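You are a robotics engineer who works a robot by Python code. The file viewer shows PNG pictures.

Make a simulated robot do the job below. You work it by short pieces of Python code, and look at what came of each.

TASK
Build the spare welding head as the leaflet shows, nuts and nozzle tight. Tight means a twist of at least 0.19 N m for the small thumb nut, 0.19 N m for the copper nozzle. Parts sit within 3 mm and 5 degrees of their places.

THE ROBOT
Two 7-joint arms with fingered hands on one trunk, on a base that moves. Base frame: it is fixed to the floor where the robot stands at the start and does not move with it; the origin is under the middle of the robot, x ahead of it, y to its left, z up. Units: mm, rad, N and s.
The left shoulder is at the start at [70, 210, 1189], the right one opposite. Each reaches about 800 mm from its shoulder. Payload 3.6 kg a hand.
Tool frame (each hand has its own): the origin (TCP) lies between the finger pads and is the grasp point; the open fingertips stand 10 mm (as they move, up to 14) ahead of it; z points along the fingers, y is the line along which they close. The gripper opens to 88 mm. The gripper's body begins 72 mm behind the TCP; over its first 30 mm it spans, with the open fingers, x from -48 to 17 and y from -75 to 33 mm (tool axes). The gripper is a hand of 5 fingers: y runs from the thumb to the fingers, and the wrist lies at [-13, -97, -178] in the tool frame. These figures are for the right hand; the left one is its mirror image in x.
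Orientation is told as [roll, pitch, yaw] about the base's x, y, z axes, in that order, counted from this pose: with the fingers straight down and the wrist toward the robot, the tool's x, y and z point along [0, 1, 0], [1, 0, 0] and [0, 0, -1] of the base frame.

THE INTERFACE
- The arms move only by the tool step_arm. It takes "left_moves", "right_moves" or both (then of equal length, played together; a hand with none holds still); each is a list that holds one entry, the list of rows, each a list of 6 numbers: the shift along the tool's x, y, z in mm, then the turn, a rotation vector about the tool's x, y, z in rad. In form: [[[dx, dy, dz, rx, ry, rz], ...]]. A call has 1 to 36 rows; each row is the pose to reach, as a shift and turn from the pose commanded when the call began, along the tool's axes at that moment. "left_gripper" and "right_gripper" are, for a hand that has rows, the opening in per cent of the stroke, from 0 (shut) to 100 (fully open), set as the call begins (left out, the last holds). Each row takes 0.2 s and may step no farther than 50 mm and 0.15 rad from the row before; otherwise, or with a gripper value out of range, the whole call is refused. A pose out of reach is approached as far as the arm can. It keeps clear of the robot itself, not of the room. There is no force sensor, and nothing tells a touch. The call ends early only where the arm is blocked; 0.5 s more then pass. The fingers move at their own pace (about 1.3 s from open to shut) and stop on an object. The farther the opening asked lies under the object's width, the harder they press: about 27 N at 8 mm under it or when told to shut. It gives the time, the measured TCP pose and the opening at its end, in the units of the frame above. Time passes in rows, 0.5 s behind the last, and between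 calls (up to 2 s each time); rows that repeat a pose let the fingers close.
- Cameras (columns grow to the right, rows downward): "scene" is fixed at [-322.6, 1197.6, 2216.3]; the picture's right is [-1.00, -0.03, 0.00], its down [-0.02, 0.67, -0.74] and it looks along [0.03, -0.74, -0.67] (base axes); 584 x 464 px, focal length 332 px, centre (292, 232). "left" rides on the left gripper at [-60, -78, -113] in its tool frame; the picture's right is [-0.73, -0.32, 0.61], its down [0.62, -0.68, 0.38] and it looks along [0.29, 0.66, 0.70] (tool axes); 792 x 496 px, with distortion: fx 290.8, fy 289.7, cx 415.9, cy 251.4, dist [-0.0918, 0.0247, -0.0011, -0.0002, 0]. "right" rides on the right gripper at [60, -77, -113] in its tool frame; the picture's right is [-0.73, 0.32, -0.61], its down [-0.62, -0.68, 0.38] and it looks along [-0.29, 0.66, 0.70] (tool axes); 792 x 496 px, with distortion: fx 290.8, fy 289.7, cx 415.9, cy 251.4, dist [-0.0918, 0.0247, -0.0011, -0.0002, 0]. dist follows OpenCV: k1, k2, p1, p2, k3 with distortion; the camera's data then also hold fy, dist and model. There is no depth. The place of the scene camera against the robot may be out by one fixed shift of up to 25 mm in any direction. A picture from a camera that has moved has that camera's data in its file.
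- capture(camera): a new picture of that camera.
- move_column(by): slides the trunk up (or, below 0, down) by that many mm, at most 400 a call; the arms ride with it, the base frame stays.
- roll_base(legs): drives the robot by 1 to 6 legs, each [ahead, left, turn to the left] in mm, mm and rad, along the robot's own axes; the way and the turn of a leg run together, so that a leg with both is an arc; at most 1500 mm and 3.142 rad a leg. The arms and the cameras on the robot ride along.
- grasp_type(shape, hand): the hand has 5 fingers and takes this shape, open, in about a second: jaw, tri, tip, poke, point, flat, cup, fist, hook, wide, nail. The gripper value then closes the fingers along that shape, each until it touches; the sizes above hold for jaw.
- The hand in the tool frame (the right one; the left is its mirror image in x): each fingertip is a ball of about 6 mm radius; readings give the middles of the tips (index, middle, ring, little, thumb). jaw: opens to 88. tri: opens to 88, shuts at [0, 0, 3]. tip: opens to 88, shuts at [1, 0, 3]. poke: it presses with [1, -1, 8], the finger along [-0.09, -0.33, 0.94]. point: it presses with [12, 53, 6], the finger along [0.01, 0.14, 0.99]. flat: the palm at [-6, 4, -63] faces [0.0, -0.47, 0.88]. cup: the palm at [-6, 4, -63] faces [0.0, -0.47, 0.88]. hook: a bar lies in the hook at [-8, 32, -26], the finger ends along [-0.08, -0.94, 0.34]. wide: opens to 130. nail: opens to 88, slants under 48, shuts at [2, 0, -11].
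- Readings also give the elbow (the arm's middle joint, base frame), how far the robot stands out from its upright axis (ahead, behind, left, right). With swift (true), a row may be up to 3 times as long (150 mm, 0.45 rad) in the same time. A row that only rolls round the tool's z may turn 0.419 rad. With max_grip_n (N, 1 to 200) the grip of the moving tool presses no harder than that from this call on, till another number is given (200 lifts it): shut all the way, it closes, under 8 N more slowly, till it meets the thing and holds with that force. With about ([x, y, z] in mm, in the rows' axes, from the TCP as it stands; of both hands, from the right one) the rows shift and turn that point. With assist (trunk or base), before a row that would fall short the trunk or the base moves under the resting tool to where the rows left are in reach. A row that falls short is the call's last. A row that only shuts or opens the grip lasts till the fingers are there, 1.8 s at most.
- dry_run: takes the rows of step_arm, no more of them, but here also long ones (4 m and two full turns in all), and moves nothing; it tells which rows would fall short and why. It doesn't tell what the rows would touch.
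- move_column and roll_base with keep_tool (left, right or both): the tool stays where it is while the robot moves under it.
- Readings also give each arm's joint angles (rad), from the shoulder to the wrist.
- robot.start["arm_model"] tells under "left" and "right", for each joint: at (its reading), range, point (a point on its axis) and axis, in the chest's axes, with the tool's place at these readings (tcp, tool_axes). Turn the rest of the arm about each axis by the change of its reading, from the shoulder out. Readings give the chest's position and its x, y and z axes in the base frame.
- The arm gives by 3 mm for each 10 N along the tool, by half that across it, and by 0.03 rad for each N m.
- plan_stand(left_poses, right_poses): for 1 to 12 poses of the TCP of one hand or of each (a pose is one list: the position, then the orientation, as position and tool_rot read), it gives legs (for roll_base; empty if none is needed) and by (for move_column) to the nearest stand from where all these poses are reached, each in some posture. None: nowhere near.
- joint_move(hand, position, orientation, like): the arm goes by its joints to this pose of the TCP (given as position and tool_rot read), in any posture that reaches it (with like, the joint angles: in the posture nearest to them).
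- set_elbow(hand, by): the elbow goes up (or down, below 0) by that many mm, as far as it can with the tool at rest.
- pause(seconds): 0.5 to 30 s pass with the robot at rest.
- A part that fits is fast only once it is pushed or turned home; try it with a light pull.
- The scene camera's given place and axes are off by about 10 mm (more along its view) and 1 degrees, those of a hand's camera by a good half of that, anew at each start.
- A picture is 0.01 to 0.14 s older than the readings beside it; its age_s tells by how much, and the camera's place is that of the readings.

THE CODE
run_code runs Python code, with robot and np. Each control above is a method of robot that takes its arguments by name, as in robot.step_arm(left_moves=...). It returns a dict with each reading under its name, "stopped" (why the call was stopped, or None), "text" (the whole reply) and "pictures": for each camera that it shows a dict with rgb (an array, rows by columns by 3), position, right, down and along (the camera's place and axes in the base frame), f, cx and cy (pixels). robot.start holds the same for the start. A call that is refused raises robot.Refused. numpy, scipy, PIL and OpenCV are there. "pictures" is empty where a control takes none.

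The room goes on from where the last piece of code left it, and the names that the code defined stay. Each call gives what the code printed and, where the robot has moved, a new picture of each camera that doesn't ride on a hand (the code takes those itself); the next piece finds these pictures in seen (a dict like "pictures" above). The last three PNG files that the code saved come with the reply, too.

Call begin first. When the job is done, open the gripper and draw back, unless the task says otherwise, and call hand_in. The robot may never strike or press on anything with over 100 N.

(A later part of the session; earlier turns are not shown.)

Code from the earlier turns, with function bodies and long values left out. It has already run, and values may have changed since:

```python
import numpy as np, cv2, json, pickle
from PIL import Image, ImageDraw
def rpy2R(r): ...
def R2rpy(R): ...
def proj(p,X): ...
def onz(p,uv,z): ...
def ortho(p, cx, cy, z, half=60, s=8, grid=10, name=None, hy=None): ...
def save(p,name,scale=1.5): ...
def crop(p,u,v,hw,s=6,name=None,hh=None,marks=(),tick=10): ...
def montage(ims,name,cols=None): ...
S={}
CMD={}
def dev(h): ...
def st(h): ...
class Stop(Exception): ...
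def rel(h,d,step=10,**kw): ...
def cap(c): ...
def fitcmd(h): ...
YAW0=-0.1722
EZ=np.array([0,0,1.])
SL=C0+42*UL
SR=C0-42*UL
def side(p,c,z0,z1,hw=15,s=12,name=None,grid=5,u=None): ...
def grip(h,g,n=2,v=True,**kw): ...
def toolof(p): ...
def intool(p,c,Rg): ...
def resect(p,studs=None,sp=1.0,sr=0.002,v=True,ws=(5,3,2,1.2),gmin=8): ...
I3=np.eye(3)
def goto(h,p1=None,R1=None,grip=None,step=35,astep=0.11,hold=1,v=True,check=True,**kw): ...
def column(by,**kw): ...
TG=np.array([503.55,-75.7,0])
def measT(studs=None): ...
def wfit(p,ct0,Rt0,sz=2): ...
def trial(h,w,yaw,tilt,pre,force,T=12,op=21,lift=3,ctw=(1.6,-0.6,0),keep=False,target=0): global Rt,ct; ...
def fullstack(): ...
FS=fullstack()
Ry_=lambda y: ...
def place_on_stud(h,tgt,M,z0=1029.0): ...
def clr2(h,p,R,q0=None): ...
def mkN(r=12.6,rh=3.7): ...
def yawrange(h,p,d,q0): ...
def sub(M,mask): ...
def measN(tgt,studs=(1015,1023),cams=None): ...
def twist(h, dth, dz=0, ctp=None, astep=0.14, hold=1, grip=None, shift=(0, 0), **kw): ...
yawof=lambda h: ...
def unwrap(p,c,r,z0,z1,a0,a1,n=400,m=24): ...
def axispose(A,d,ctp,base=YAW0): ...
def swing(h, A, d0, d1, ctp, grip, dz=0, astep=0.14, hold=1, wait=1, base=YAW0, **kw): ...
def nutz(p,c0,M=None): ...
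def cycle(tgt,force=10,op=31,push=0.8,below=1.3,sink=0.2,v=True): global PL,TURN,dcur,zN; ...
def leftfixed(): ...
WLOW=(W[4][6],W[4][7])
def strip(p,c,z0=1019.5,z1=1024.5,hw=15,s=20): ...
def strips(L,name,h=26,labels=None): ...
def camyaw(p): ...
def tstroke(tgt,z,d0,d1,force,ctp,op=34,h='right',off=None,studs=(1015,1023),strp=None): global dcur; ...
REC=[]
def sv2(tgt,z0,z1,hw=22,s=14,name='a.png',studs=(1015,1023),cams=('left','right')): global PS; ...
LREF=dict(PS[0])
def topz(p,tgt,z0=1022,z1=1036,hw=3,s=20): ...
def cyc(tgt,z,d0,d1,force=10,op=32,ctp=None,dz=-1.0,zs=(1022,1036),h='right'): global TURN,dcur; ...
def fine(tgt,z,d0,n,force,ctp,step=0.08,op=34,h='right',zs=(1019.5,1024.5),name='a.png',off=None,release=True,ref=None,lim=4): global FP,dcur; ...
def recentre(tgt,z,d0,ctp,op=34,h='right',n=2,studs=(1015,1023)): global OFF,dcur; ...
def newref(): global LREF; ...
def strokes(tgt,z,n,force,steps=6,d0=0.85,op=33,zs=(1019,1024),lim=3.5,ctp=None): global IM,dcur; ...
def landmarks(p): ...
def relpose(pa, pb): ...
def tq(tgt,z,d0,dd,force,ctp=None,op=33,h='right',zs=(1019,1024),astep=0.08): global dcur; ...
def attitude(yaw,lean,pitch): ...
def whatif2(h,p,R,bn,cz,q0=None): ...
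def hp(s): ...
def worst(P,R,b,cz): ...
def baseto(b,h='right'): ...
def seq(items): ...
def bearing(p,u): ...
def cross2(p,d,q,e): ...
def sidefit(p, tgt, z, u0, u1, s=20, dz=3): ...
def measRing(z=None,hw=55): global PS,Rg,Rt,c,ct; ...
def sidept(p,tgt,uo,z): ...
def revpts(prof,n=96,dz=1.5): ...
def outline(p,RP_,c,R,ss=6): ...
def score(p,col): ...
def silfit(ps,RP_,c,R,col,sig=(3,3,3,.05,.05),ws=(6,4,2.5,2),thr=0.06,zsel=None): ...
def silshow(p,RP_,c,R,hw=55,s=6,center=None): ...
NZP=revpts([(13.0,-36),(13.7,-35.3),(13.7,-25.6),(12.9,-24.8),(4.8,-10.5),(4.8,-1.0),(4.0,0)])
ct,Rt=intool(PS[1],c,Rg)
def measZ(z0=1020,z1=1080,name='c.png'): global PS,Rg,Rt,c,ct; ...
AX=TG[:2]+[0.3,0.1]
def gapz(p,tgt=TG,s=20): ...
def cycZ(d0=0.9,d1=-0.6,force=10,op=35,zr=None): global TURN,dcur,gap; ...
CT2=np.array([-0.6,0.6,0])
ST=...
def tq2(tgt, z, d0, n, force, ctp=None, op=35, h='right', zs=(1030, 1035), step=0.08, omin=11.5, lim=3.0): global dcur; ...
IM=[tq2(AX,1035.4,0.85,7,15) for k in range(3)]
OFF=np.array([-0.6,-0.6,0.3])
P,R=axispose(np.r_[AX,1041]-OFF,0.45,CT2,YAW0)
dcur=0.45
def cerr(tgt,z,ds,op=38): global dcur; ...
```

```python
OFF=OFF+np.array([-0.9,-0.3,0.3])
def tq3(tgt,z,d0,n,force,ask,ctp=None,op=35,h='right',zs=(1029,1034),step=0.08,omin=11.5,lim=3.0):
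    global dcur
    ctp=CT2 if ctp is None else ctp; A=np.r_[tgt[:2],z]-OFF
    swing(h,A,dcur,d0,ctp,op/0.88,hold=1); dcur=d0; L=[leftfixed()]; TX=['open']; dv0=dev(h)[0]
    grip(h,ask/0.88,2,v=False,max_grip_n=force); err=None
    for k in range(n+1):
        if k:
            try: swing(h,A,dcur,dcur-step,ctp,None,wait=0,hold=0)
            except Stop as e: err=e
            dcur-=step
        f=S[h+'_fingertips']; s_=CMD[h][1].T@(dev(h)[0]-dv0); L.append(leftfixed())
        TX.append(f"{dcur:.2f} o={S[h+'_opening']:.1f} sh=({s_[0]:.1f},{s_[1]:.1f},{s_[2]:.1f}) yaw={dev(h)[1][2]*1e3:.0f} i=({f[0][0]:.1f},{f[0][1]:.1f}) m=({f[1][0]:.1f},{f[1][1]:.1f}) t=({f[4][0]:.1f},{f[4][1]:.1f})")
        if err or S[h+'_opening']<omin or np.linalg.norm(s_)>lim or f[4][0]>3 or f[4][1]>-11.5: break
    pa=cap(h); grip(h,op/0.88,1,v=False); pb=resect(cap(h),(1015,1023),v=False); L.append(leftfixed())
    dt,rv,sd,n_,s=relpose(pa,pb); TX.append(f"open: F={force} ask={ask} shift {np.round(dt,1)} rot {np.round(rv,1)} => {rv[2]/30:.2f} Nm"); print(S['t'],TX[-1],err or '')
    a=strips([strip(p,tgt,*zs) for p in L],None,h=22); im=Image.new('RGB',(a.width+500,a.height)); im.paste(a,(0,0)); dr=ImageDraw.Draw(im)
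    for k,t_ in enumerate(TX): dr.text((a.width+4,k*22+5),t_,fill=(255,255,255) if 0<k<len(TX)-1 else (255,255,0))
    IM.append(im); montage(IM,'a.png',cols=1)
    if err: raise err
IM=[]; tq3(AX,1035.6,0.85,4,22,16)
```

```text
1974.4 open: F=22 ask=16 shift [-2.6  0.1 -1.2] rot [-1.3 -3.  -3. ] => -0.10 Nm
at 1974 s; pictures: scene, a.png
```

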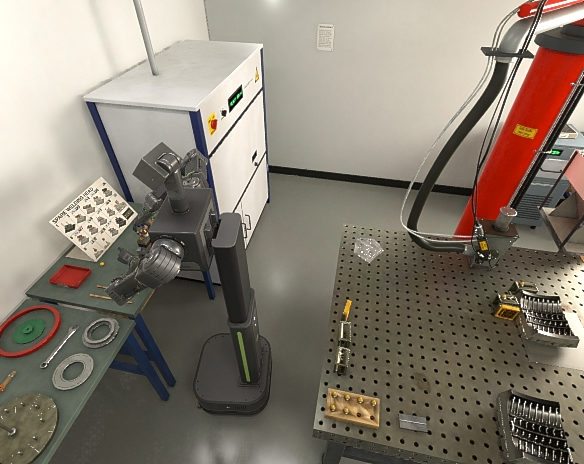

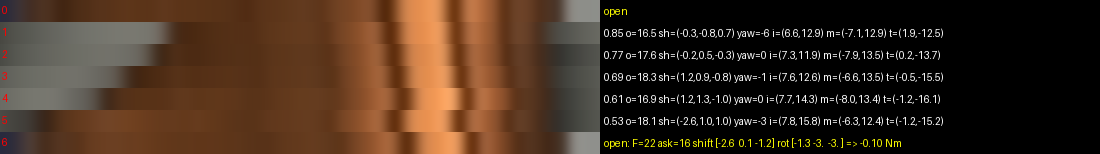

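```python
def probe(tgt,z,d,force=5,op=33):
    global dcur
    swing('right',np.r_[tgt[:2],z]-OFF,dcur,d,CT2,op/0.88,hold=0); dcur=d
    grip('right',0,3,v=False,max_grip_n=force)
    p=resect(cap('right'),(1015,1023),v=False); t,R=toolof(p); tp=np.array([S['right_fingertips'][i] for i in (0,1,4)])@R.T+t-np.r_[tgt[:2],0]
    print(f"z={z} d={d:.2f} o={S['right_opening']}",'r',np.round(np.hypot(tp[:,0],tp[:,1]),1),'az',np.round(np.degrees(np.arctan2(tp[:,1],tp[:,0]))%360),'z',np.round(tp[:,2],1),'dev',dev('right')[0].round(1)); REC.append((z,d,S['right_opening'],tp,p,leftfixed()))
REC=[]
for d in np.arange(0.85,-0.3,-0.1): probe(AX,1035.6,d)
grip('right',35/0.88,1)
```

```text
z=1035.6 d=0.85 o=19.2 r [16.5 16.2 15.2] az [ 68.  15. 216.] z [1035.8 1035.7 1036.7] dev [-0.5  0.3  3.7]
z=1035.6 d=0.75 o=22.0 r [18.2 17.5 18.7] az [ 63.   7. 213.] z [1031.5 1032.6 1033.7] dev [-1.6  0.2  0.5]
z=1035.6 d=0.65 o=23.0 r [17.6 16.9 19.1] az [ 55.   4. 205.] z [1033.3 1033.  1033.8] dev [-0.5  0.2 -0.6]
z=1035.6 d=0.55 o=19.0 r [15.4 15.9 15.9] az [ 46. 354. 209.] z [1032.  1033.2 1034.3] dev [ 0.1 -0.8  0.7]
z=1035.6 d=0.45 o=18.6 r [17.2 15.  15.3] az [ 43. 344. 187.] z [1034.4 1034.8 1034.6] dev [-1.  -0.2  2. ]
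z=1035.6 d=0.35 o=20.6 r [18.6 17.2 18.6] az [ 37. 351. 186.] z [1032.5 1032.5 1032.9] dev [-1.4 -0.4 -0.3]
z=1035.6 d=0.25 o=19.9 r [15.1 15.5 18.3] az [ 38. 339. 182.] z [1033.9 1033.5 1034.8] dev [-1.9  0.5  1. ]
z=1035.6 d=0.15 o=19.2 r [16.9 16.7 14.6] az [ 33. 337. 178.] z [1034.4 1033.7 1033.8] dev [-1.5  2.   0.5]
z=1035.6 d=0.05 o=11.5 r [14.6 14.2 16.3] az [ 49. 335. 154.] z [1034.2 1034.7 1035.1] dev [1.1 2.4 2.4]
z=1035.6 d=-0.05 o=18.1 r [16.5 15.9 16.2] az [ 33. 331. 150.] z [1034.7 1034.5 1035.9] dev [0.6 2.1 1.9]
z=1035.6 d=-0.15 o=18.4 r [15.  16.3 19.1] az [ 22. 324. 152.] z [1031.4 1032.3 1033.2] dev [-0.5 -0.3  0.8]
z=1035.6 d=-0.25 o=10.4 r [13.6 14.7 16.1] az [ 21. 308. 153.] z [1034.  1035.4 1035.1] dev [ 2.1 -1.2  2. ]
open 33.7 [[6.7, 24.2, 4.1], [-7.1, 23.0, 3.5], [-21.5, -6.5, -46.0], [-30.2, -7.2, -52.1], [-0.2, -24.1, 2.0]] dev [-0.2  0.5  0.7]
at 2020 s; pictures: scene
```

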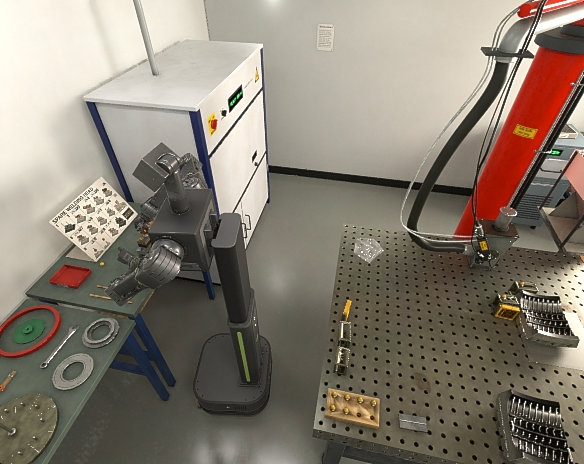

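```python
swing('right',np.r_[AX,1035.6]-OFF,dcur,0.1,CT2,33/0.88,hold=0); dcur=0.1
for d in (0.55,0.45,0.35,0.25,0.15,0.05,-0.05): probe(AX,1032.6,d)
grip('right',33/0.88,1)
montage([side(r[5],TG,1012,1050,hw=30,s=8) for r in REC[-7:-1]],'a.png',cols=3)
```

```text
z=1032.6 d=0.55 o=5.4 r [12.9 14.9 14.5] az [ 52. 340. 221.] z [1030.1 1031.4 1031.3] dev [ 2.7 -1.4  2.8]
z=1032.6 d=0.45 o=12.8 r [14.2 13.9 16.2] az [ 52. 344. 195.] z [1031.8 1032.2 1034.1] dev [ 1.7 -1.   3.7]
z=1032.6 d=0.35 o=8.8 r [13.7 15.  15.6] az [ 56. 345. 187.] z [1030.9 1032.7 1032.2] dev [1.7 0.2 2.9]
z=1032.6 d=0.25 o=8.3 r [14.4 14.8 16.1] az [ 53. 346. 185.] z [1033.1 1033.1 1033.9] dev [2.3 1.1 5.2]
z=1032.6 d=0.15 o=11.5 r [15.5 14.3 15.8] az [ 50. 345. 161.] z [1032.4 1032.4 1033.5] dev [2.  2.4 3.2]
LARGE DEV t=2041 r p=[506.3, -70.5, 1038.1] r=[0.003, -0.007, -0.118] dev=[1.5, 3.5, 6.1] [2, -7, 4] open=9.1 q=[1.29, 1.36, -1.91, 2.07, 0.44, -0.8, 1.4] cab=225
z=1032.6 d=0.05 o=9.1 r [15.5 14.6 16.1] az [ 53. 345. 156.] z [1033.8 1033.8 1034.6] dev [1.5 3.5 6.1]
z=1032.6 d=-0.05 o=8.3 r [14.5 16.1 15.8] az [ 33. 322. 163.] z [1032.7 1033.5 1033.1] dev [1.5 0.5 2.7]
open 33.2 [[6.7, 21.6, 2.6], [-7.1, 22.1, 3.1], [-21.0, -6.3, -45.4], [-30.7, -7.7, -51.6], [-0.7, -23.7, 2.3]] dev [2.  0.2 0.1]
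at 2045 s; pictures: scene, a.png
```

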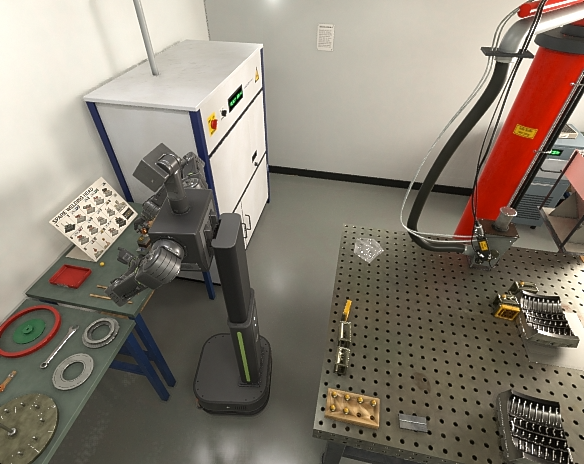

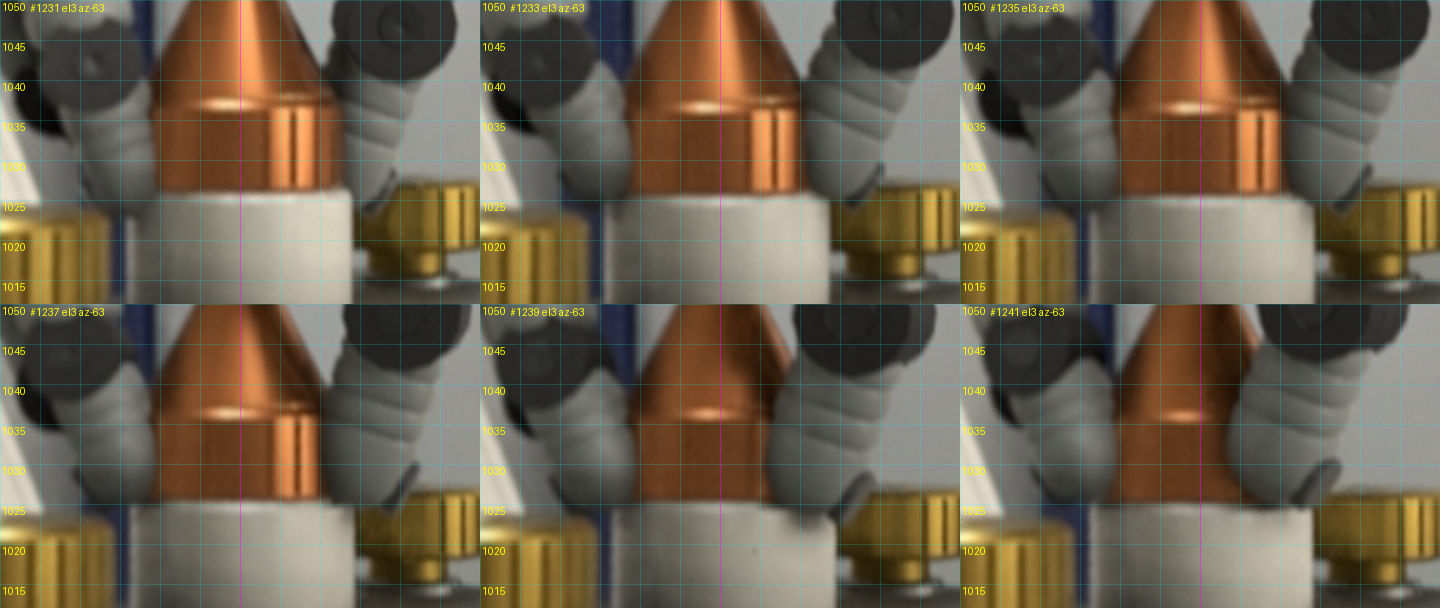

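```python
montage([side(REC[k][5],TG,1015,1050,hw=28,s=9) for k in (1,2,5,0,3,4)],'a.png',cols=3)
u=proj(REC[0][4],np.array([[TG[0],TG[1],1033]]))[0]
montage([crop(REC[k][4],u[0],u[1],55,s=4.5) for k in (1,2,5,0,3,4)],'b.png',cols=3)
```

```text
at 2045 s; pictures: a.png, b.png
```

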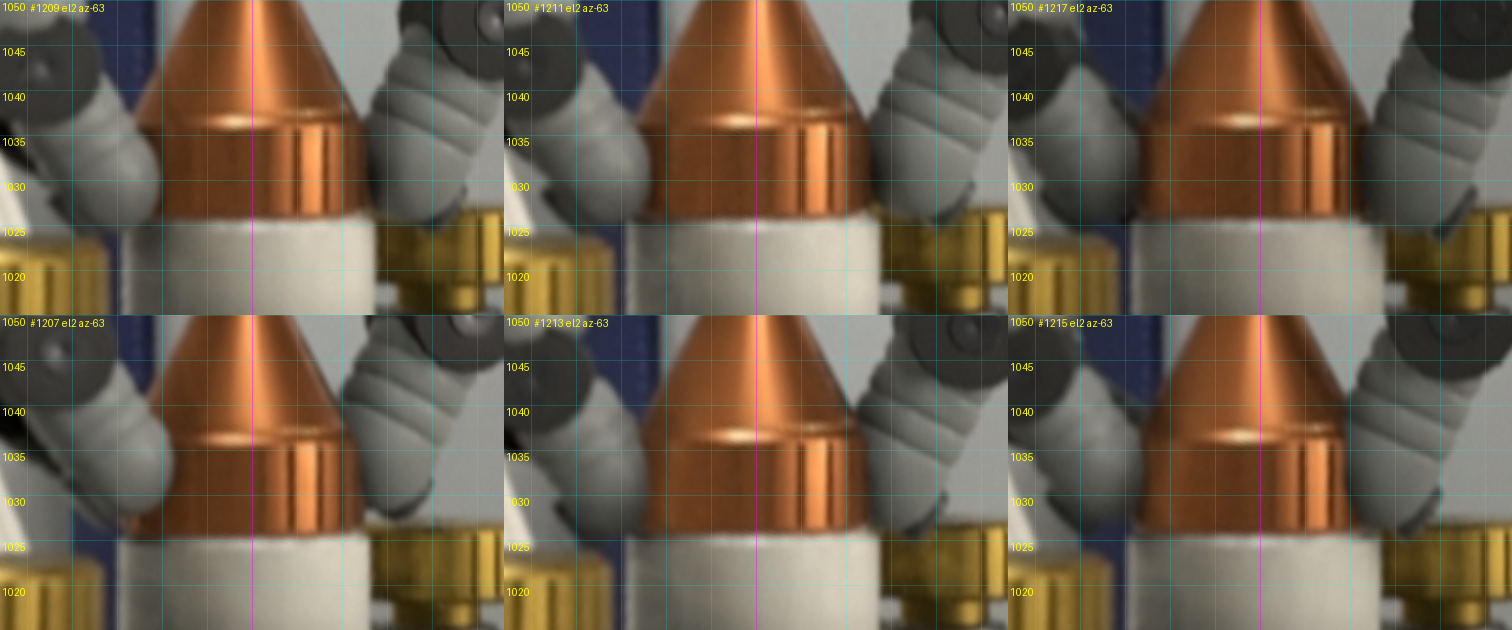

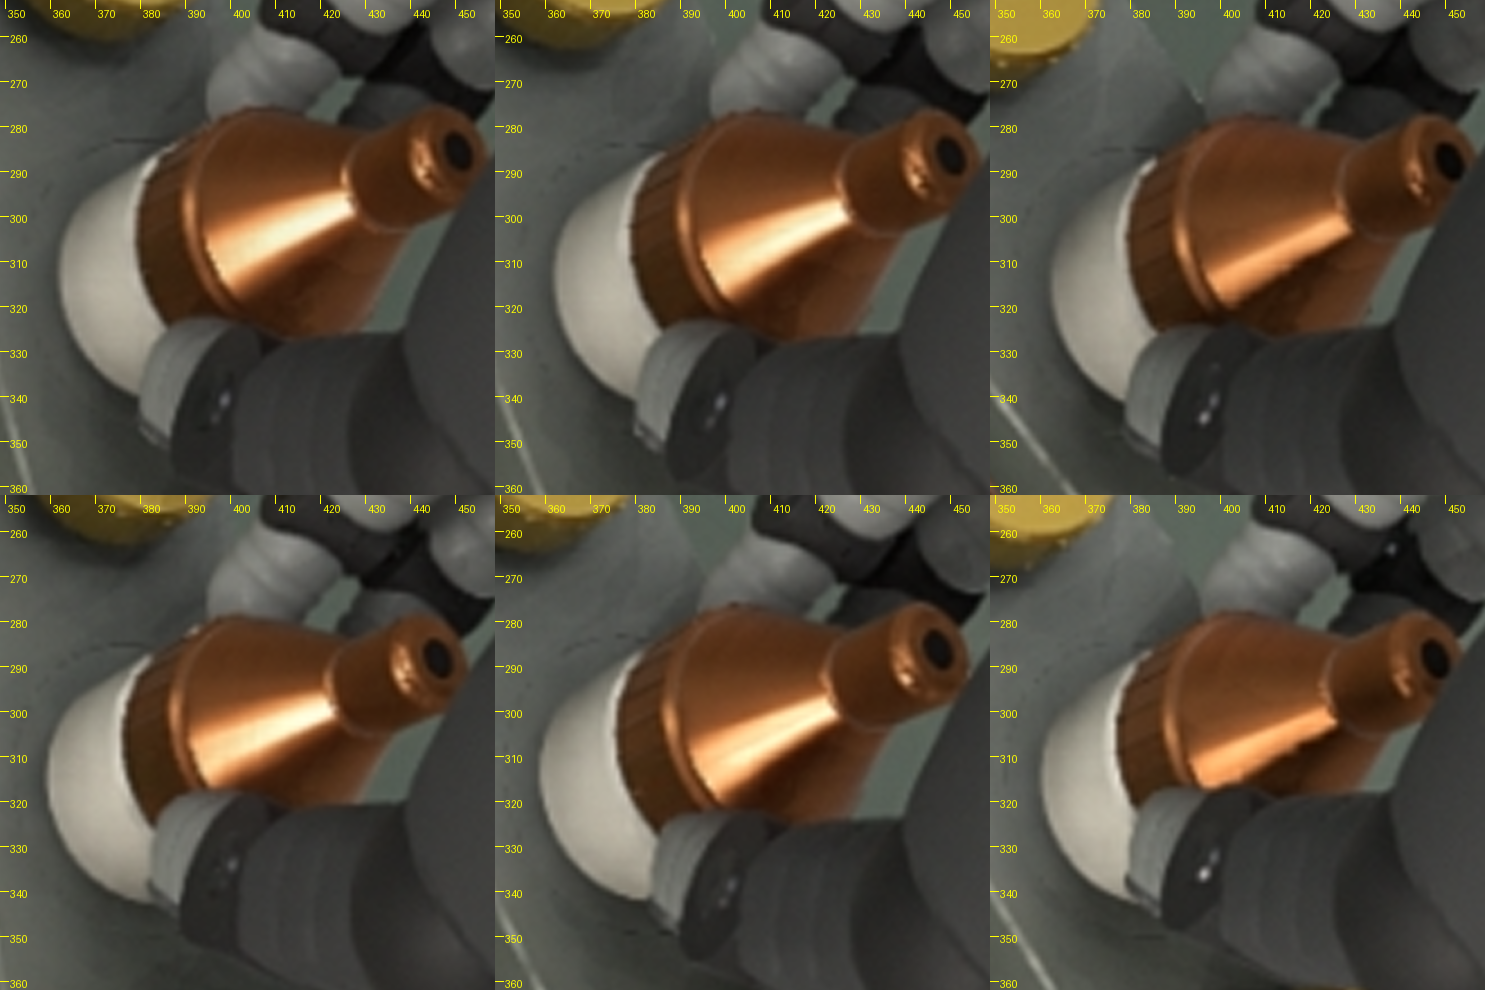

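```python
for z in (1037.8,1040):
    for d in (0.85,0.7,0.55,0.4,0.25,0.1): probe(AX,z,d)
grip('right',33/0.88,1)
montage([side(REC[k][5],TG,1015,1050,hw=28,s=9) for k in (-12,-10,-8,-6,-4,-2)],'a.png',cols=3)
```

```text
z=1037.8 d=0.85 o=21.3 r [17.6 16.8 18. ] az [ 63.  14. 217.] z [1033.7 1034.1 1035. ] dev [-0.4  0.2 -1.2]
z=1037.8 d=0.70 o=19.3 r [17.  17.  18.2] az [ 60.   8. 207.] z [1032.7 1033.4 1034.3] dev [ 0.8 -0.3 -1.4]
z=1037.8 d=0.55 o=19.9 r [17.2 17.4 18. ] az [ 54. 358. 199.] z [1034.1 1034.  1034.1] dev [ 0.6 -0.3 -1.4]
z=1037.8 d=0.40 o=19.3 r [16.9 16.4 19.1] az [ 45. 351. 189.] z [1033.8 1034.6 1034.9] dev [-0.4  0.6 -0.1]
z=1037.8 d=0.25 o=21.9 r [17.2 15.9 20.2] az [ 34. 345. 181.] z [1033.9 1033.  1035. ] dev [ 0.1 -0.1  0.7]
z=1037.8 d=0.10 o=20.9 r [17.8 16.4 17.9] az [ 27. 339. 168.] z [1035.2 1034.4 1035.5] dev [-0.5  1.5 -0.9]
z=1040 d=0.85 o=20.5 r [17.1 16.1 18.8] az [ 65.   8. 216.] z [1036.7 1036.7 1037.1] dev [ 1.3 -0.2 -1.2]
z=1040 d=0.70 o=19.4 r [17.4 17.  18. ] az [ 60.   8. 209.] z [1036.3 1037.1 1037.8] dev [ 1.8 -0.7  1.1]
z=1040 d=0.55 o=16.9 r [17.  16.9 18.5] az [ 53. 357. 197.] z [1036.4 1037.2 1037. ] dev [ 1.9 -0.4  0.2]
z=1040 d=0.40 o=16.9 r [17.3 16.3 19.6] az [ 44. 349. 190.] z [1035.6 1036.8 1037.2] dev [-0.1 -0.2  0.7]
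z=1040 d=0.25 o=20.1 r [18.  15.5 18. ] az [ 41. 347. 179.] z [1036.2 1035.4 1036.1] dev [-0.  -0.4 -0.5]
z=1040 d=0.10 o=18.6 r [16.7 17.  18.3] az [ 31. 335. 168.] z [1036.2 1036.2 1035.9] dev [ 0.1  0.1 -0.1]
open 32.6 [[6.5, 21.5, 3.3], [-6.8, 23.1, 2.5], [-20.7, -5.5, -47.5], [-31.2, -6.5, -53.6], [0.2, -24.4, 3.0]] dev [ 0.1 -0.1  0.1]
at 2092 s; pictures: scene, a.png
```

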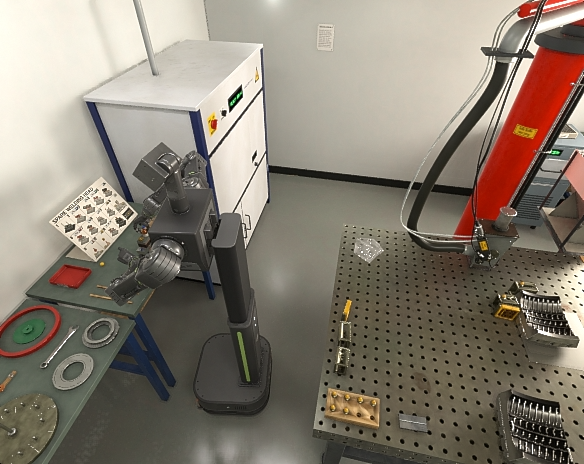

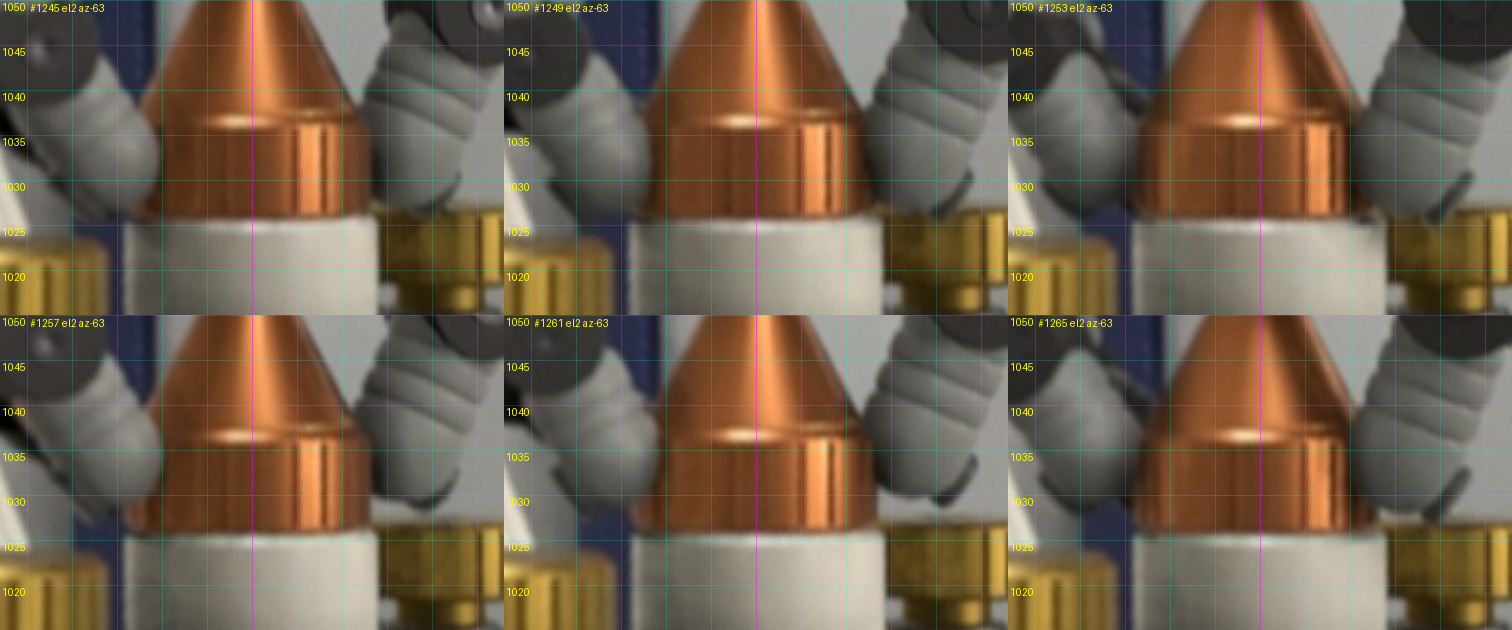

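```python
newref(); IM=[]; tq3(AX,1038.6,0.85,5,20,13,omin=14)
```

```text
2100.6 open: F=20 ask=13 shift [-1.5 -1.5  1.2] rot [-0.8 -1.   5.2] => 0.17 Nm
at 2101 s; pictures: scene, a.png
```

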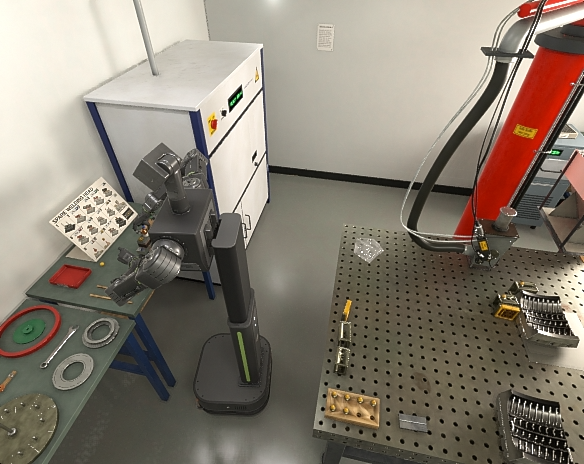

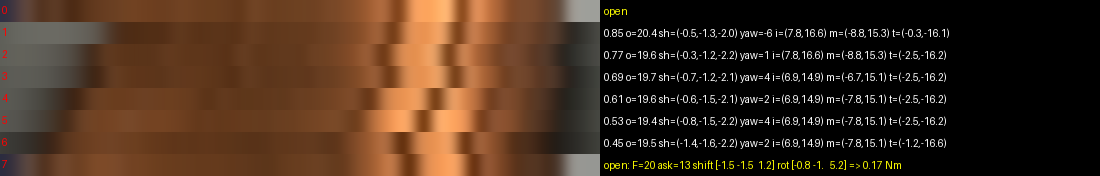

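```python
IM=[]
for k in range(3): tq3(AX,1038.4,0.85,5,21,12.5,omin=14,lim=3.5)
```

```text
2108.7 open: F=21 ask=12.5 shift [-1.3 -1.7  1.2] rot [-1.3 -0.2  6.4] => 0.21 Nm 
2117.1 open: F=21 ask=12.5 shift [ 1.  -0.6  0.6] rot [ 1.8 -0.6  7.8] => 0.26 Nm 
2125.2 open: F=21 ask=12.5 shift [ 0.9 -1.1  0. ] rot [0.7 0.  8.6] => 0.29 Nm
at 2125 s; pictures: scene, a.png
```

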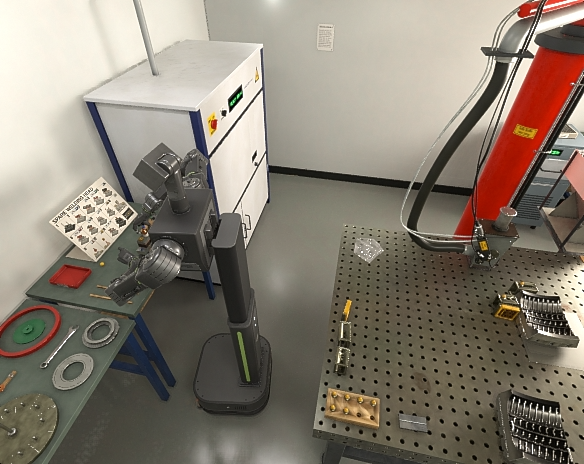

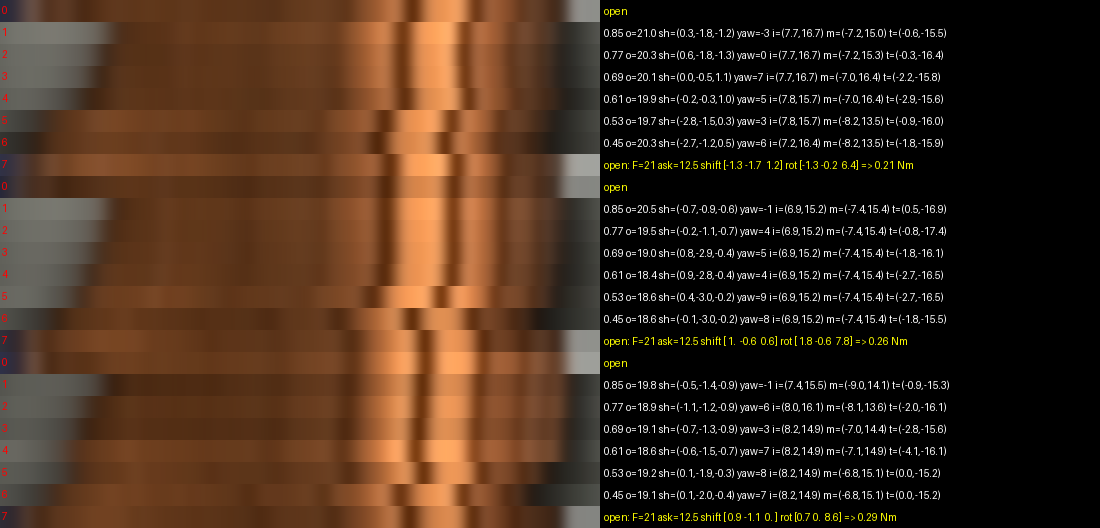

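```python
IM=[]
for k in range(3): tq3(AX,1038.4,0.85,5,21,12.5,omin=14,lim=3.5)
```

```text
2133.6 open: F=21 ask=12.5 shift [ 1.5 -1.1  0.4] rot [ 0.4 -0.3  8.4] => 0.28 Nm 
2142.4 open: F=21 ask=12.5 shift [-3.8 -0.7  0.4] rot [-1.6 -2.3  5. ] => 0.17 Nm 
2151.7 open: F=21 ask=12.5 shift [-0.8 -0.5 -0.2] rot [-0.2 -2.  11.4] => 0.38 Nm
at 2152 s; pictures: scene, a.png
```

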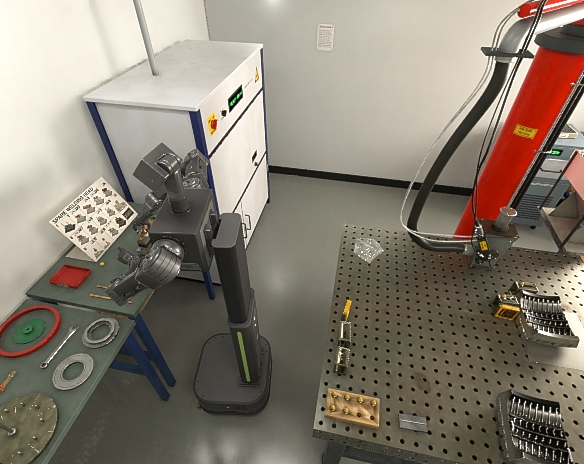

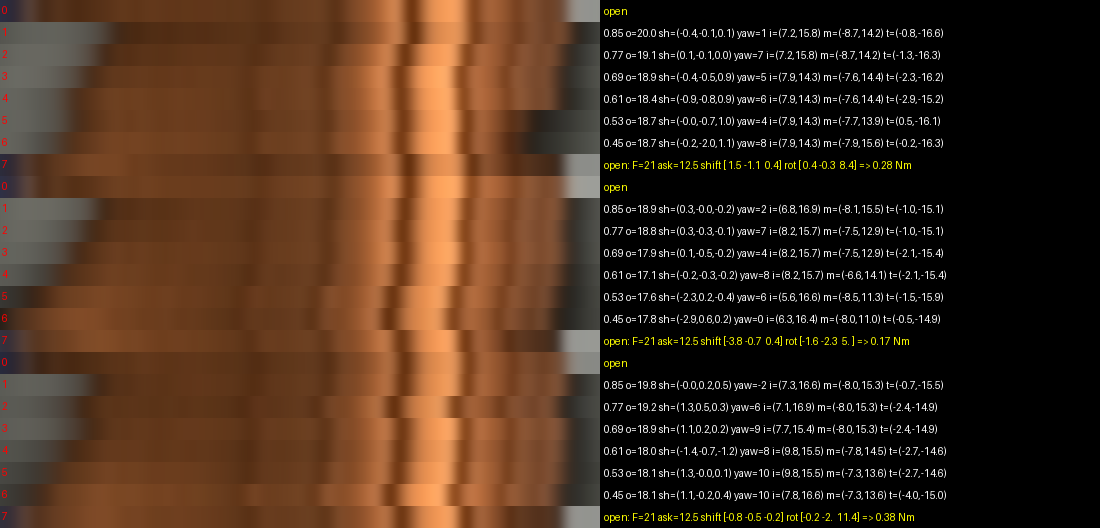

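```python
grip('right',40/0.88,1,v=False); rel('right',[0,0,55],step=10,hold=1)
PS=[resect(cap(k),(1015,1023),v=False) for k in ('left','right')]
c,Rg,info=silfit(PS,NZP,np.r_[AX,1062.5],I3,'copper'); print('tip',c-TG,'base',c-Rg[:,2]*36-TG,Rg[:2,2].round(3),info); NT=c.copy()
montage([side(PS[0],TG,995,1070,hw=62,s=9),silshow(PS[1],NZP,c,Rg,hw=56)],'b.png')
goto('left',WLOW[0]+[0,120,80],WLOW[1],step=35,hold=0)
goto('left',[520,400,1180],rpy2R([-0.35,-0.5,-0.3]),step=40,hold=0)
goto('right',[640,-10,1120],[0,0,-0.1],step=30,hold=0)
column(-120); print(st('left')); print(st('right'))
CP=np.array([730,35,892.])
for yaw in (-0.6,-0.3,0,0.3,0.6): print(yaw,clr2('right',CP,[0,0,yaw]))
```

```text
t=2154 r p=[503.4, -76.3, 1092.2] r=[0.002, 0.0, 0.283] dev=[-1.2, -2.0, -0.6] [2, 1, 5] open=39.7 q=[1.43, 1.5, -1.87, 2.08, 0.97, -0.61, 0.58] cab=211
tip [   0.82   -0.86 1062.3 ] base [   0.63   -0.09 1026.31] [ 0.01 -0.02] {'n': [108, 110], 'inl': 181, 'med': 0.32, 'bias': -0.66}
t=2155 l p=[560.3, 171.5, 1049.9] r=[-0.525, -0.694, -0.213] dev=[-0.2, -2.3, -0.9] [-2, -2, -8] open=37.0 q=[1.01, 0.38, -1.89, 1.68, 2.37, 0.89, -0.77]
t=2157 l p=[522.7, 399.4, 1180.3] r=[-0.355, -0.497, -0.303] dev=[2.7, -0.6, 0.3] [-3, 4, -5] open=37.0 q=[1.66, 1.2, -2.19, 2.34, 2.85, 0.55, -1.08]
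t=2160 r p=[641.9, -9.8, 1117.6] r=[0.0, 0.0, -0.098] dev=[1.9, 0.2, -2.4] [0, 0, 2] open=39.7 q=[1.44, 1.0, -1.75, 1.74, 0.85, -0.94, 1.13] cab=295
chest [64.3, 266.5, 1287.0] None
left cmd-meas [ 0.13 -1.15 -0.76] [ 1.68 -1.06  1.9 ] rms 0.4125670476588542
right cmd-meas [-0.57  0.18  0.53] [-1.9   0.21  1.36] rms 0.4702496263220447
t=2162 l p=[521.9, 400.4, 1061.3] r=[-0.355, -0.5, -0.302] dev=[-0.1, 1.2, 0.8] [-2, 1, -2] open=37.0 q=[1.64, 1.21, -2.18, 2.34, 2.85, 0.55, -1.09]
t=2162 r p=[640.7, -10.9, 998.3] r=[0.0, -0.001, -0.098] dev=[0.6, -0.2, -0.5] [2, 0, -1] open=39.7 q=[1.45, 1.0, -1.76, 1.74, 0.85, -0.94, 1.14] cab=293
-0.6 {'e': 0.0, 'q': [1.24, 0.43, -1.74, 0.97, 0.77, -1.02, 1.53], 'handFS': 109, 'armFS': 83, 'leaf': 17, 'cab': 380}
-0.3 {'e': 0.0, 'q': [1.25, 0.51, -1.75, 1.05, 0.8, -0.82, 1.27], 'handFS': 86, 'armFS': 70, 'leaf': 18, 'cab': 354}
0 {'e': 0.0, 'q': [1.25, 0.56, -1.76, 1.04, 0.97, -0.62, 0.88], 'handFS': 71, 'armFS': 59, 'leaf': 20, 'cab': 340}
0.3 {'e': 0.0, 'q': [1.2, 0.58, -1.63, 0.96, 1.32, -0.53, 0.21], 'handFS': 69, 'armFS': 47, 'leaf': 21, 'cab': 335}
0.6 {'e': 0.0, 'q': [1.19, 0.53, -1.59, 0.78, 1.85, -0.59, -0.57], 'handFS': 80, 'armFS': 47, 'leaf': 17, 'cab': 348}
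at 2162 s; pictures: scene
```

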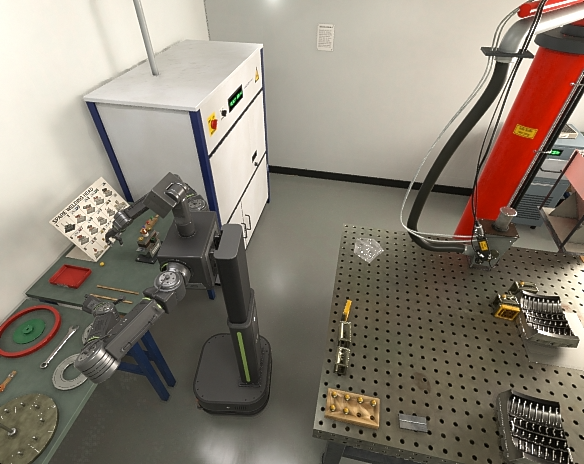

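```python
FS0=FS
ex=[(np.r_[TG[:2],z],r) for z,r in ((1018,16),(1030,15),(1042,12),(1052,8),(1060,9),(1066,9))]+[(np.r_[s_[:2],1021],15) for s_ in (SL,SR)]
FS=(np.r_[FS0[0],[e[0] for e in ex]],np.r_[FS0[1],[e[1] for e in ex]])
print('now',clr2('right',*CMD['right']))
for yaw in (-0.9,-0.6,-0.3,0,0.3): print(yaw,clr2('right',CP,[0,0,yaw]))
montage([side(PS[0],TG,995,1070,hw=62,s=9)],'b.png')
p=cap('right'); save(p,'a.png')
```

```text
now {'e': 0.0, 'q': [1.45, 1.0, -1.76, 1.74, 0.85, -0.93, 1.13], 'handFS': 60, 'armFS': 53, 'leaf': 138, 'cab': 226}
-0.9 {'e': 0.0, 'q': [1.24, 0.31, -1.73, 0.81, 0.81, -1.17, 1.72], 'handFS': 131, 'armFS': 79, 'leaf': 20, 'cab': 417}
-0.6 {'e': 0.0, 'q': [1.24, 0.43, -1.74, 0.97, 0.77, -1.02, 1.53], 'handFS': 107, 'armFS': 60, 'leaf': 17, 'cab': 380}
-0.3 {'e': 0.0, 'q': [1.25, 0.51, -1.75, 1.05, 0.8, -0.82, 1.27], 'handFS': 84, 'armFS': 44, 'leaf': 18, 'cab': 354}
0 {'e': 0.0, 'q': [1.25, 0.56, -1.76, 1.04, 0.97, -0.62, 0.88], 'handFS': 70, 'armFS': 32, 'leaf': 20, 'cab': 340}
0.3 {'e': 0.0, 'q': [1.2, 0.58, -1.63, 0.96, 1.32, -0.53, 0.21], 'handFS': 69, 'armFS': 19, 'leaf': 21, 'cab': 335}
at 2162 s; pictures: b.png, a.png
```

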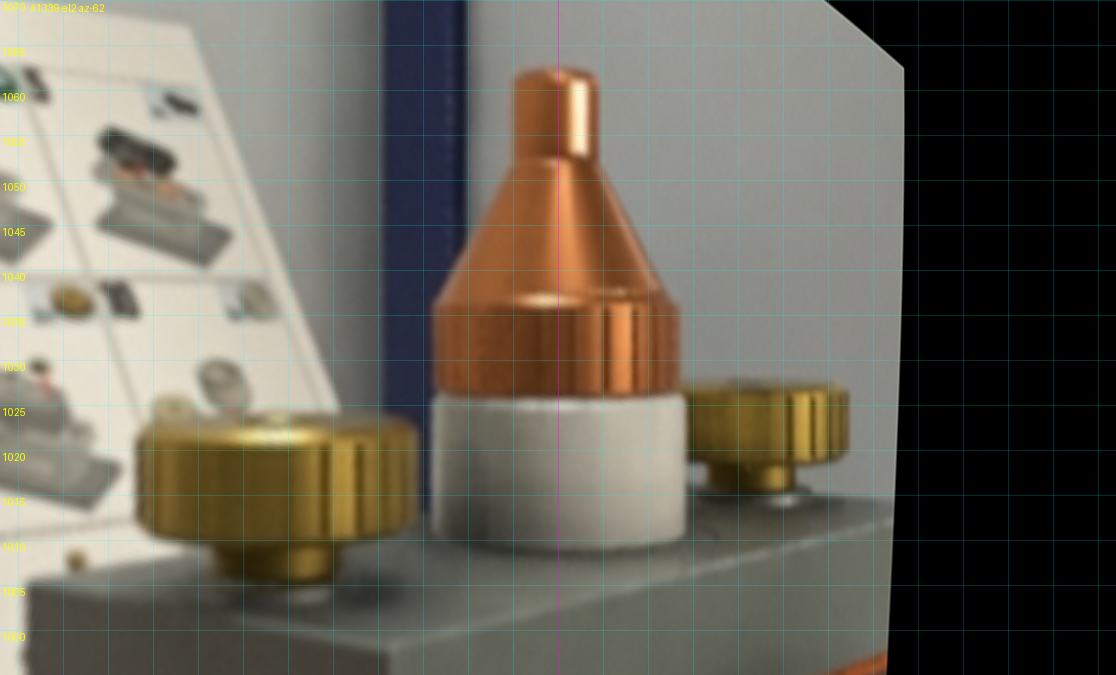

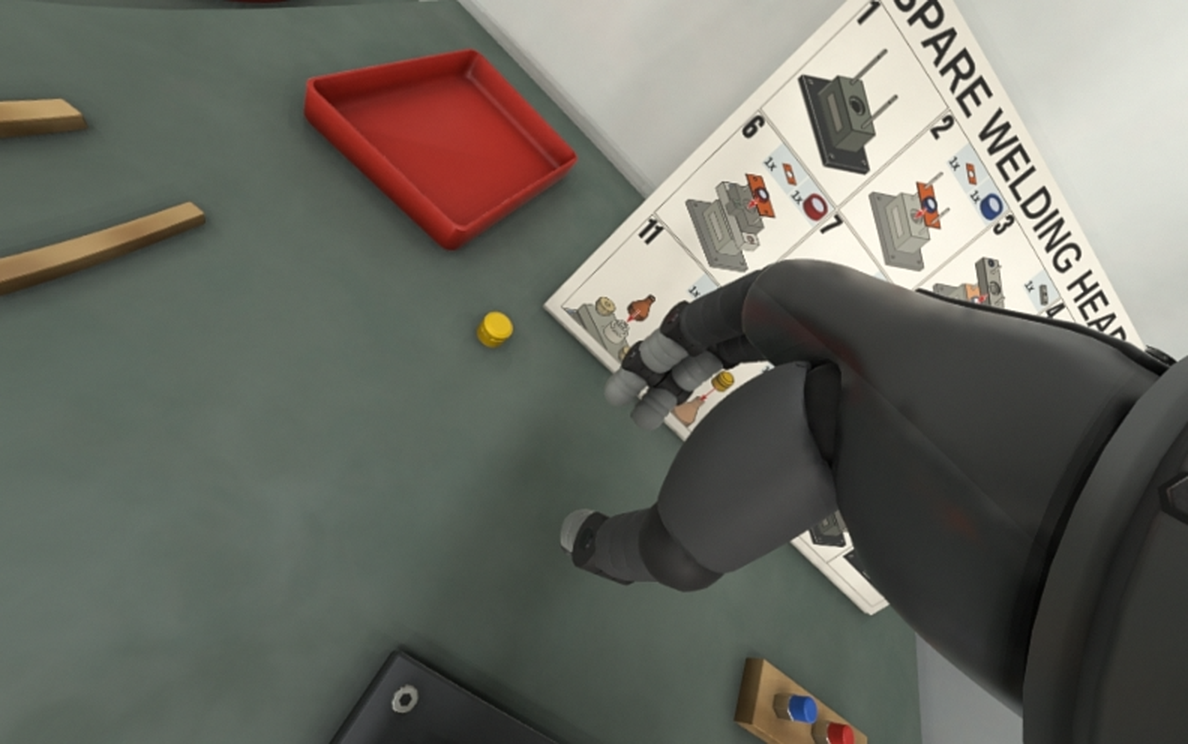

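```python
CPa=p; c0=np.array(onz(p,(496/1.5,325/1.5),893)).ravel(); print(c0)
RC=rpy2R([0,0,-0.8]); print(clr2('right',c0,RC))
goto('right',[690,30,1000],[0,0,-0.6],30/0.88,step=25,hold=0)
goto('right',c0+[0,0,35],RC,step=20,hold=2)
CPb=cap('right'); save(CPb,'a.png')
montage([side(CPa,c0,868,908,hw=16,s=15),side(CPb,c0,868,908,hw=16,s=15),ortho(CPb,c0[0],c0[1],893,half=20,s=15)],'b.png')
```

```text
[737.31  32.45 893.  ]
{'e': 0.0, 'q': [1.24, 0.32, -1.73, 0.81, 0.81, -1.1, 1.63], 'handFS': 129, 'armFS': 74, 'leaf': 13, 'cab': 411}
t=2163 r p=[691.2, 31.0, 998.6] r=[-0.002, 0.003, -0.598] dev=[1.2, 1.0, -1.4] [0, 4, 2] open=29.3 q=[1.49, 0.67, -1.77, 1.48, 0.86, -1.28, 1.6] cab=378
t=2165 r p=[737.7, 32.9, 926.5] r=[0.001, 0.001, -0.797] dev=[0.4, 0.5, -1.5] [1, 0, 3] open=29.3 q=[1.33, 0.4, -1.74, 0.97, 0.84, -1.19, 1.64] cab=458
at 2165 s; pictures: scene, a.png, b.png
```

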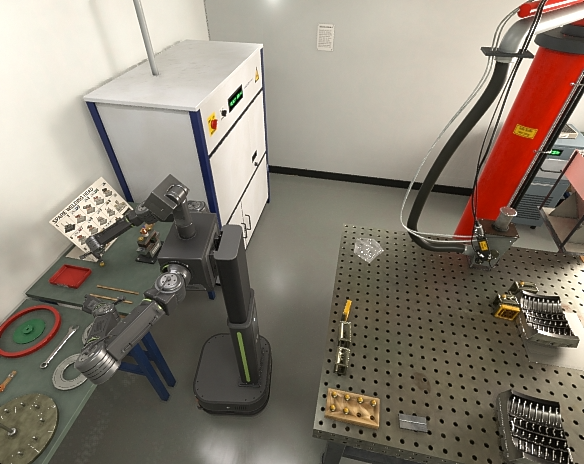

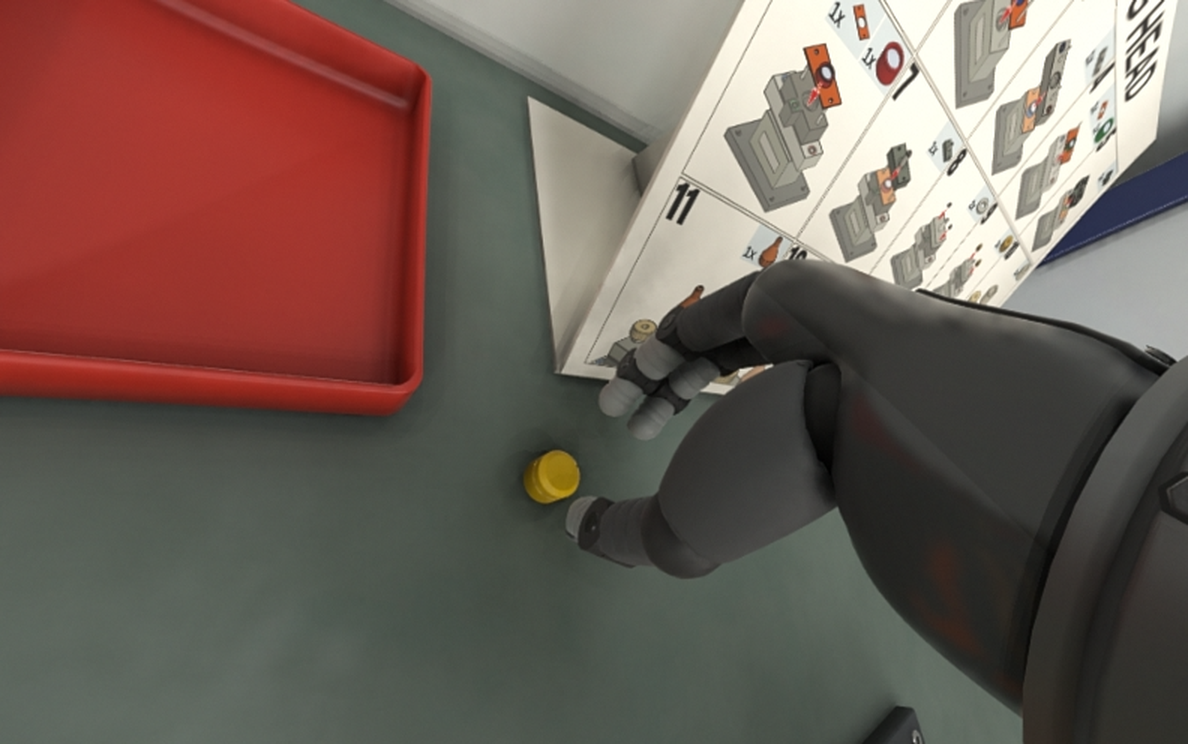

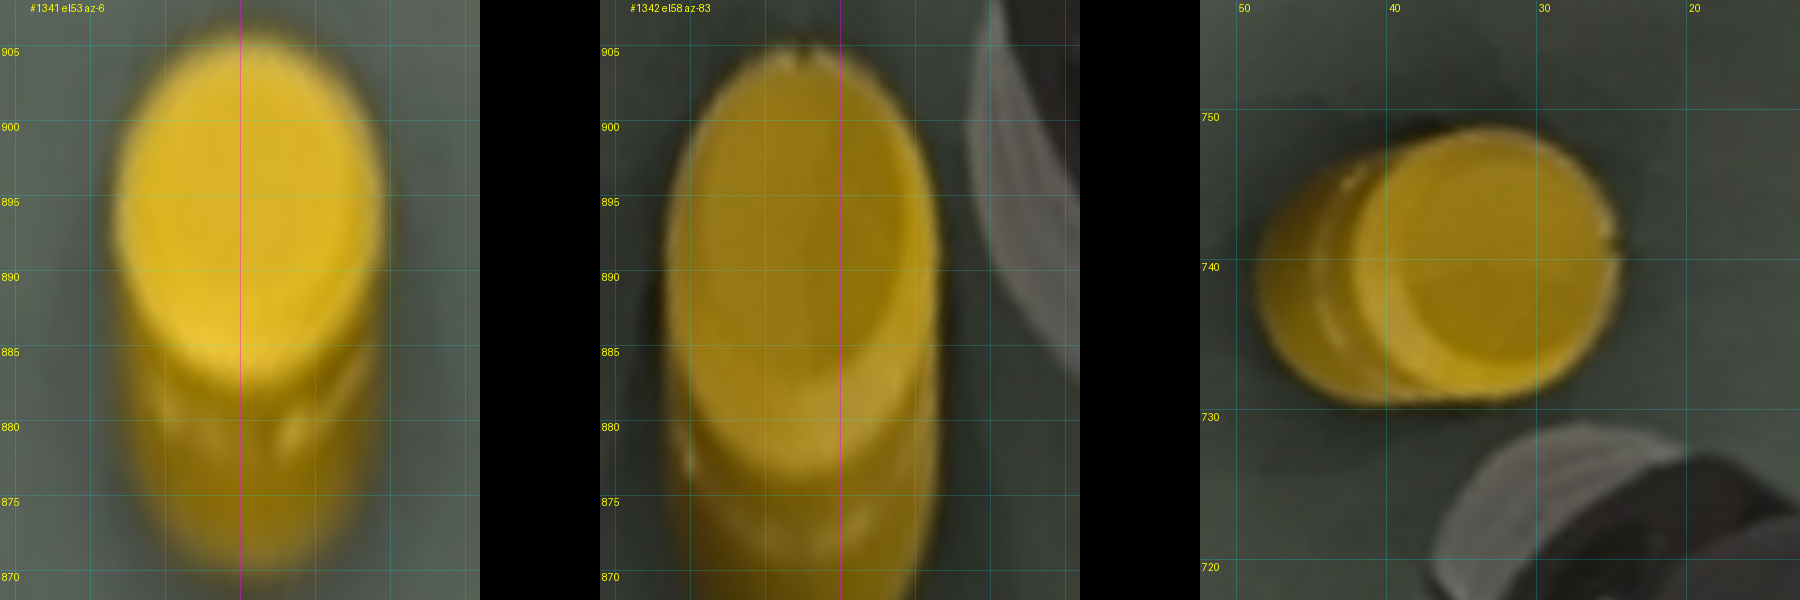

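```python
CAPP=revpts([(8.6,-13.8),(9.0,-13.4),(9.0,-2.0),(7.0,0)],dz=1.0)
c,Rg,info=silfit([CPa,CPb],CAPP,np.array([739.5,32,894.]),I3,'yellow',sig=(3,3,3,1e-3,1e-3)); print(c,info)
def spick(h,PR_,col,c0,R,ctw,force,hover=12,tol=0.6,close=True,ask=0):
    global c,Rg,ct,Rt
    ctw=np.array(ctw,float); goto(h,np.array(c0)-R@ctw+EZ*hover,R,step=12,hold=2,v=False); c=np.array(c0,float)
    def m():
        global c,Rg,ct,Rt
        p=cap(h); c,Rg,info=silfit([p],PR_,np.r_[c[:2],c0[2]],I3,col,sig=(3,3,0.3,1e-3,1e-3)); ct,Rt=intool(p,c,Rg); print(' ct',ct,info); return p,toolof(p)[1]
    p,Rr=m(); e=ct-ctw; assert abs(e[2]-hover)<4 and np.linalg.norm(e[:2])<6
    if np.linalg.norm(e[:2])>tol: rel(h,Rr@np.r_[e[:2],0]-EZ*2,step=3,hold=1,v=False); p,Rr=m(); e=ct-ctw
    rel(h,Rr@(e*[0.7,0.7,1]),step=4,hold=2,v=False); p,Rr=m(); e=ct-ctw
    if np.linalg.norm(e)>1.1: rel(h,Rr@e*0.8,step=3,hold=1,v=False); p,Rr=m()
    assert np.linalg.norm(ct-ctw)<2.2
    if close: grip(h,ask/0.88,n=3,max_grip_n=force)
    return p
CP=c.copy(); print(clr2('right',CP,RC))
p0=spick('right',CAPP,'yellow',CP,RC,[-0.3,0.3,-2.0],7)
p=cap('right'); t,R=toolof(p); c,Rg,info=silfit([p],CAPP,t+R@ct,I3,'yellow',sig=(2,2,0.5,.05,.05)); print(intool(p,c,Rg)[0],Rg[:2,2],info)
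montage([silshow(p0,CAPP,CP,I3,hw=50),silshow(p,CAPP,c,Rg,hw=50)],'b.png')
```

```text
[739.7   32.33 892.94] {'n': [58, 79], 'inl': 110, 'med': 0.48, 'bias': 0.49}
{'e': 0.0, 'q': [1.27, 0.34, -1.75, 0.83, 0.83, -1.11, 1.63], 'handFS': 131, 'armFS': 72, 'leaf': 13, 'cab': 410}
 ct [-2.19 -0.25 11.04] {'n': [72], 'inl': 61, 'med': 0.31, 'bias': 0.55}
 ct [-0.07 -1.4   6.55] {'n': [87], 'inl': 64, 'med': 0.43, 'bias': 0.24}
 ct [-0.57  1.5  -1.17] {'n': [78], 'inl': 63, 'med': 0.26, 'bias': 0.68}
 ct [-0.47  0.99 -1.8 ] {'n': [80], 'inl': 60, 'med': 0.3, 'bias': 0.59}
open 10.7 [[7.8, 11.2, 3.9], [-8.2, 10.0, 2.6], [-20.5, -5.2, -51.0], [-29.9, -5.4, -56.0], [0.5, -13.1, 3.0]] dev [1.8 0.2 0.9]
[-0.8   1.12 -1.98] [-0.02  0.05] {'n': [57], 'inl': 46, 'med': 0.29, 'bias': 0.32}
at 2171 s; pictures: scene, b.png
```

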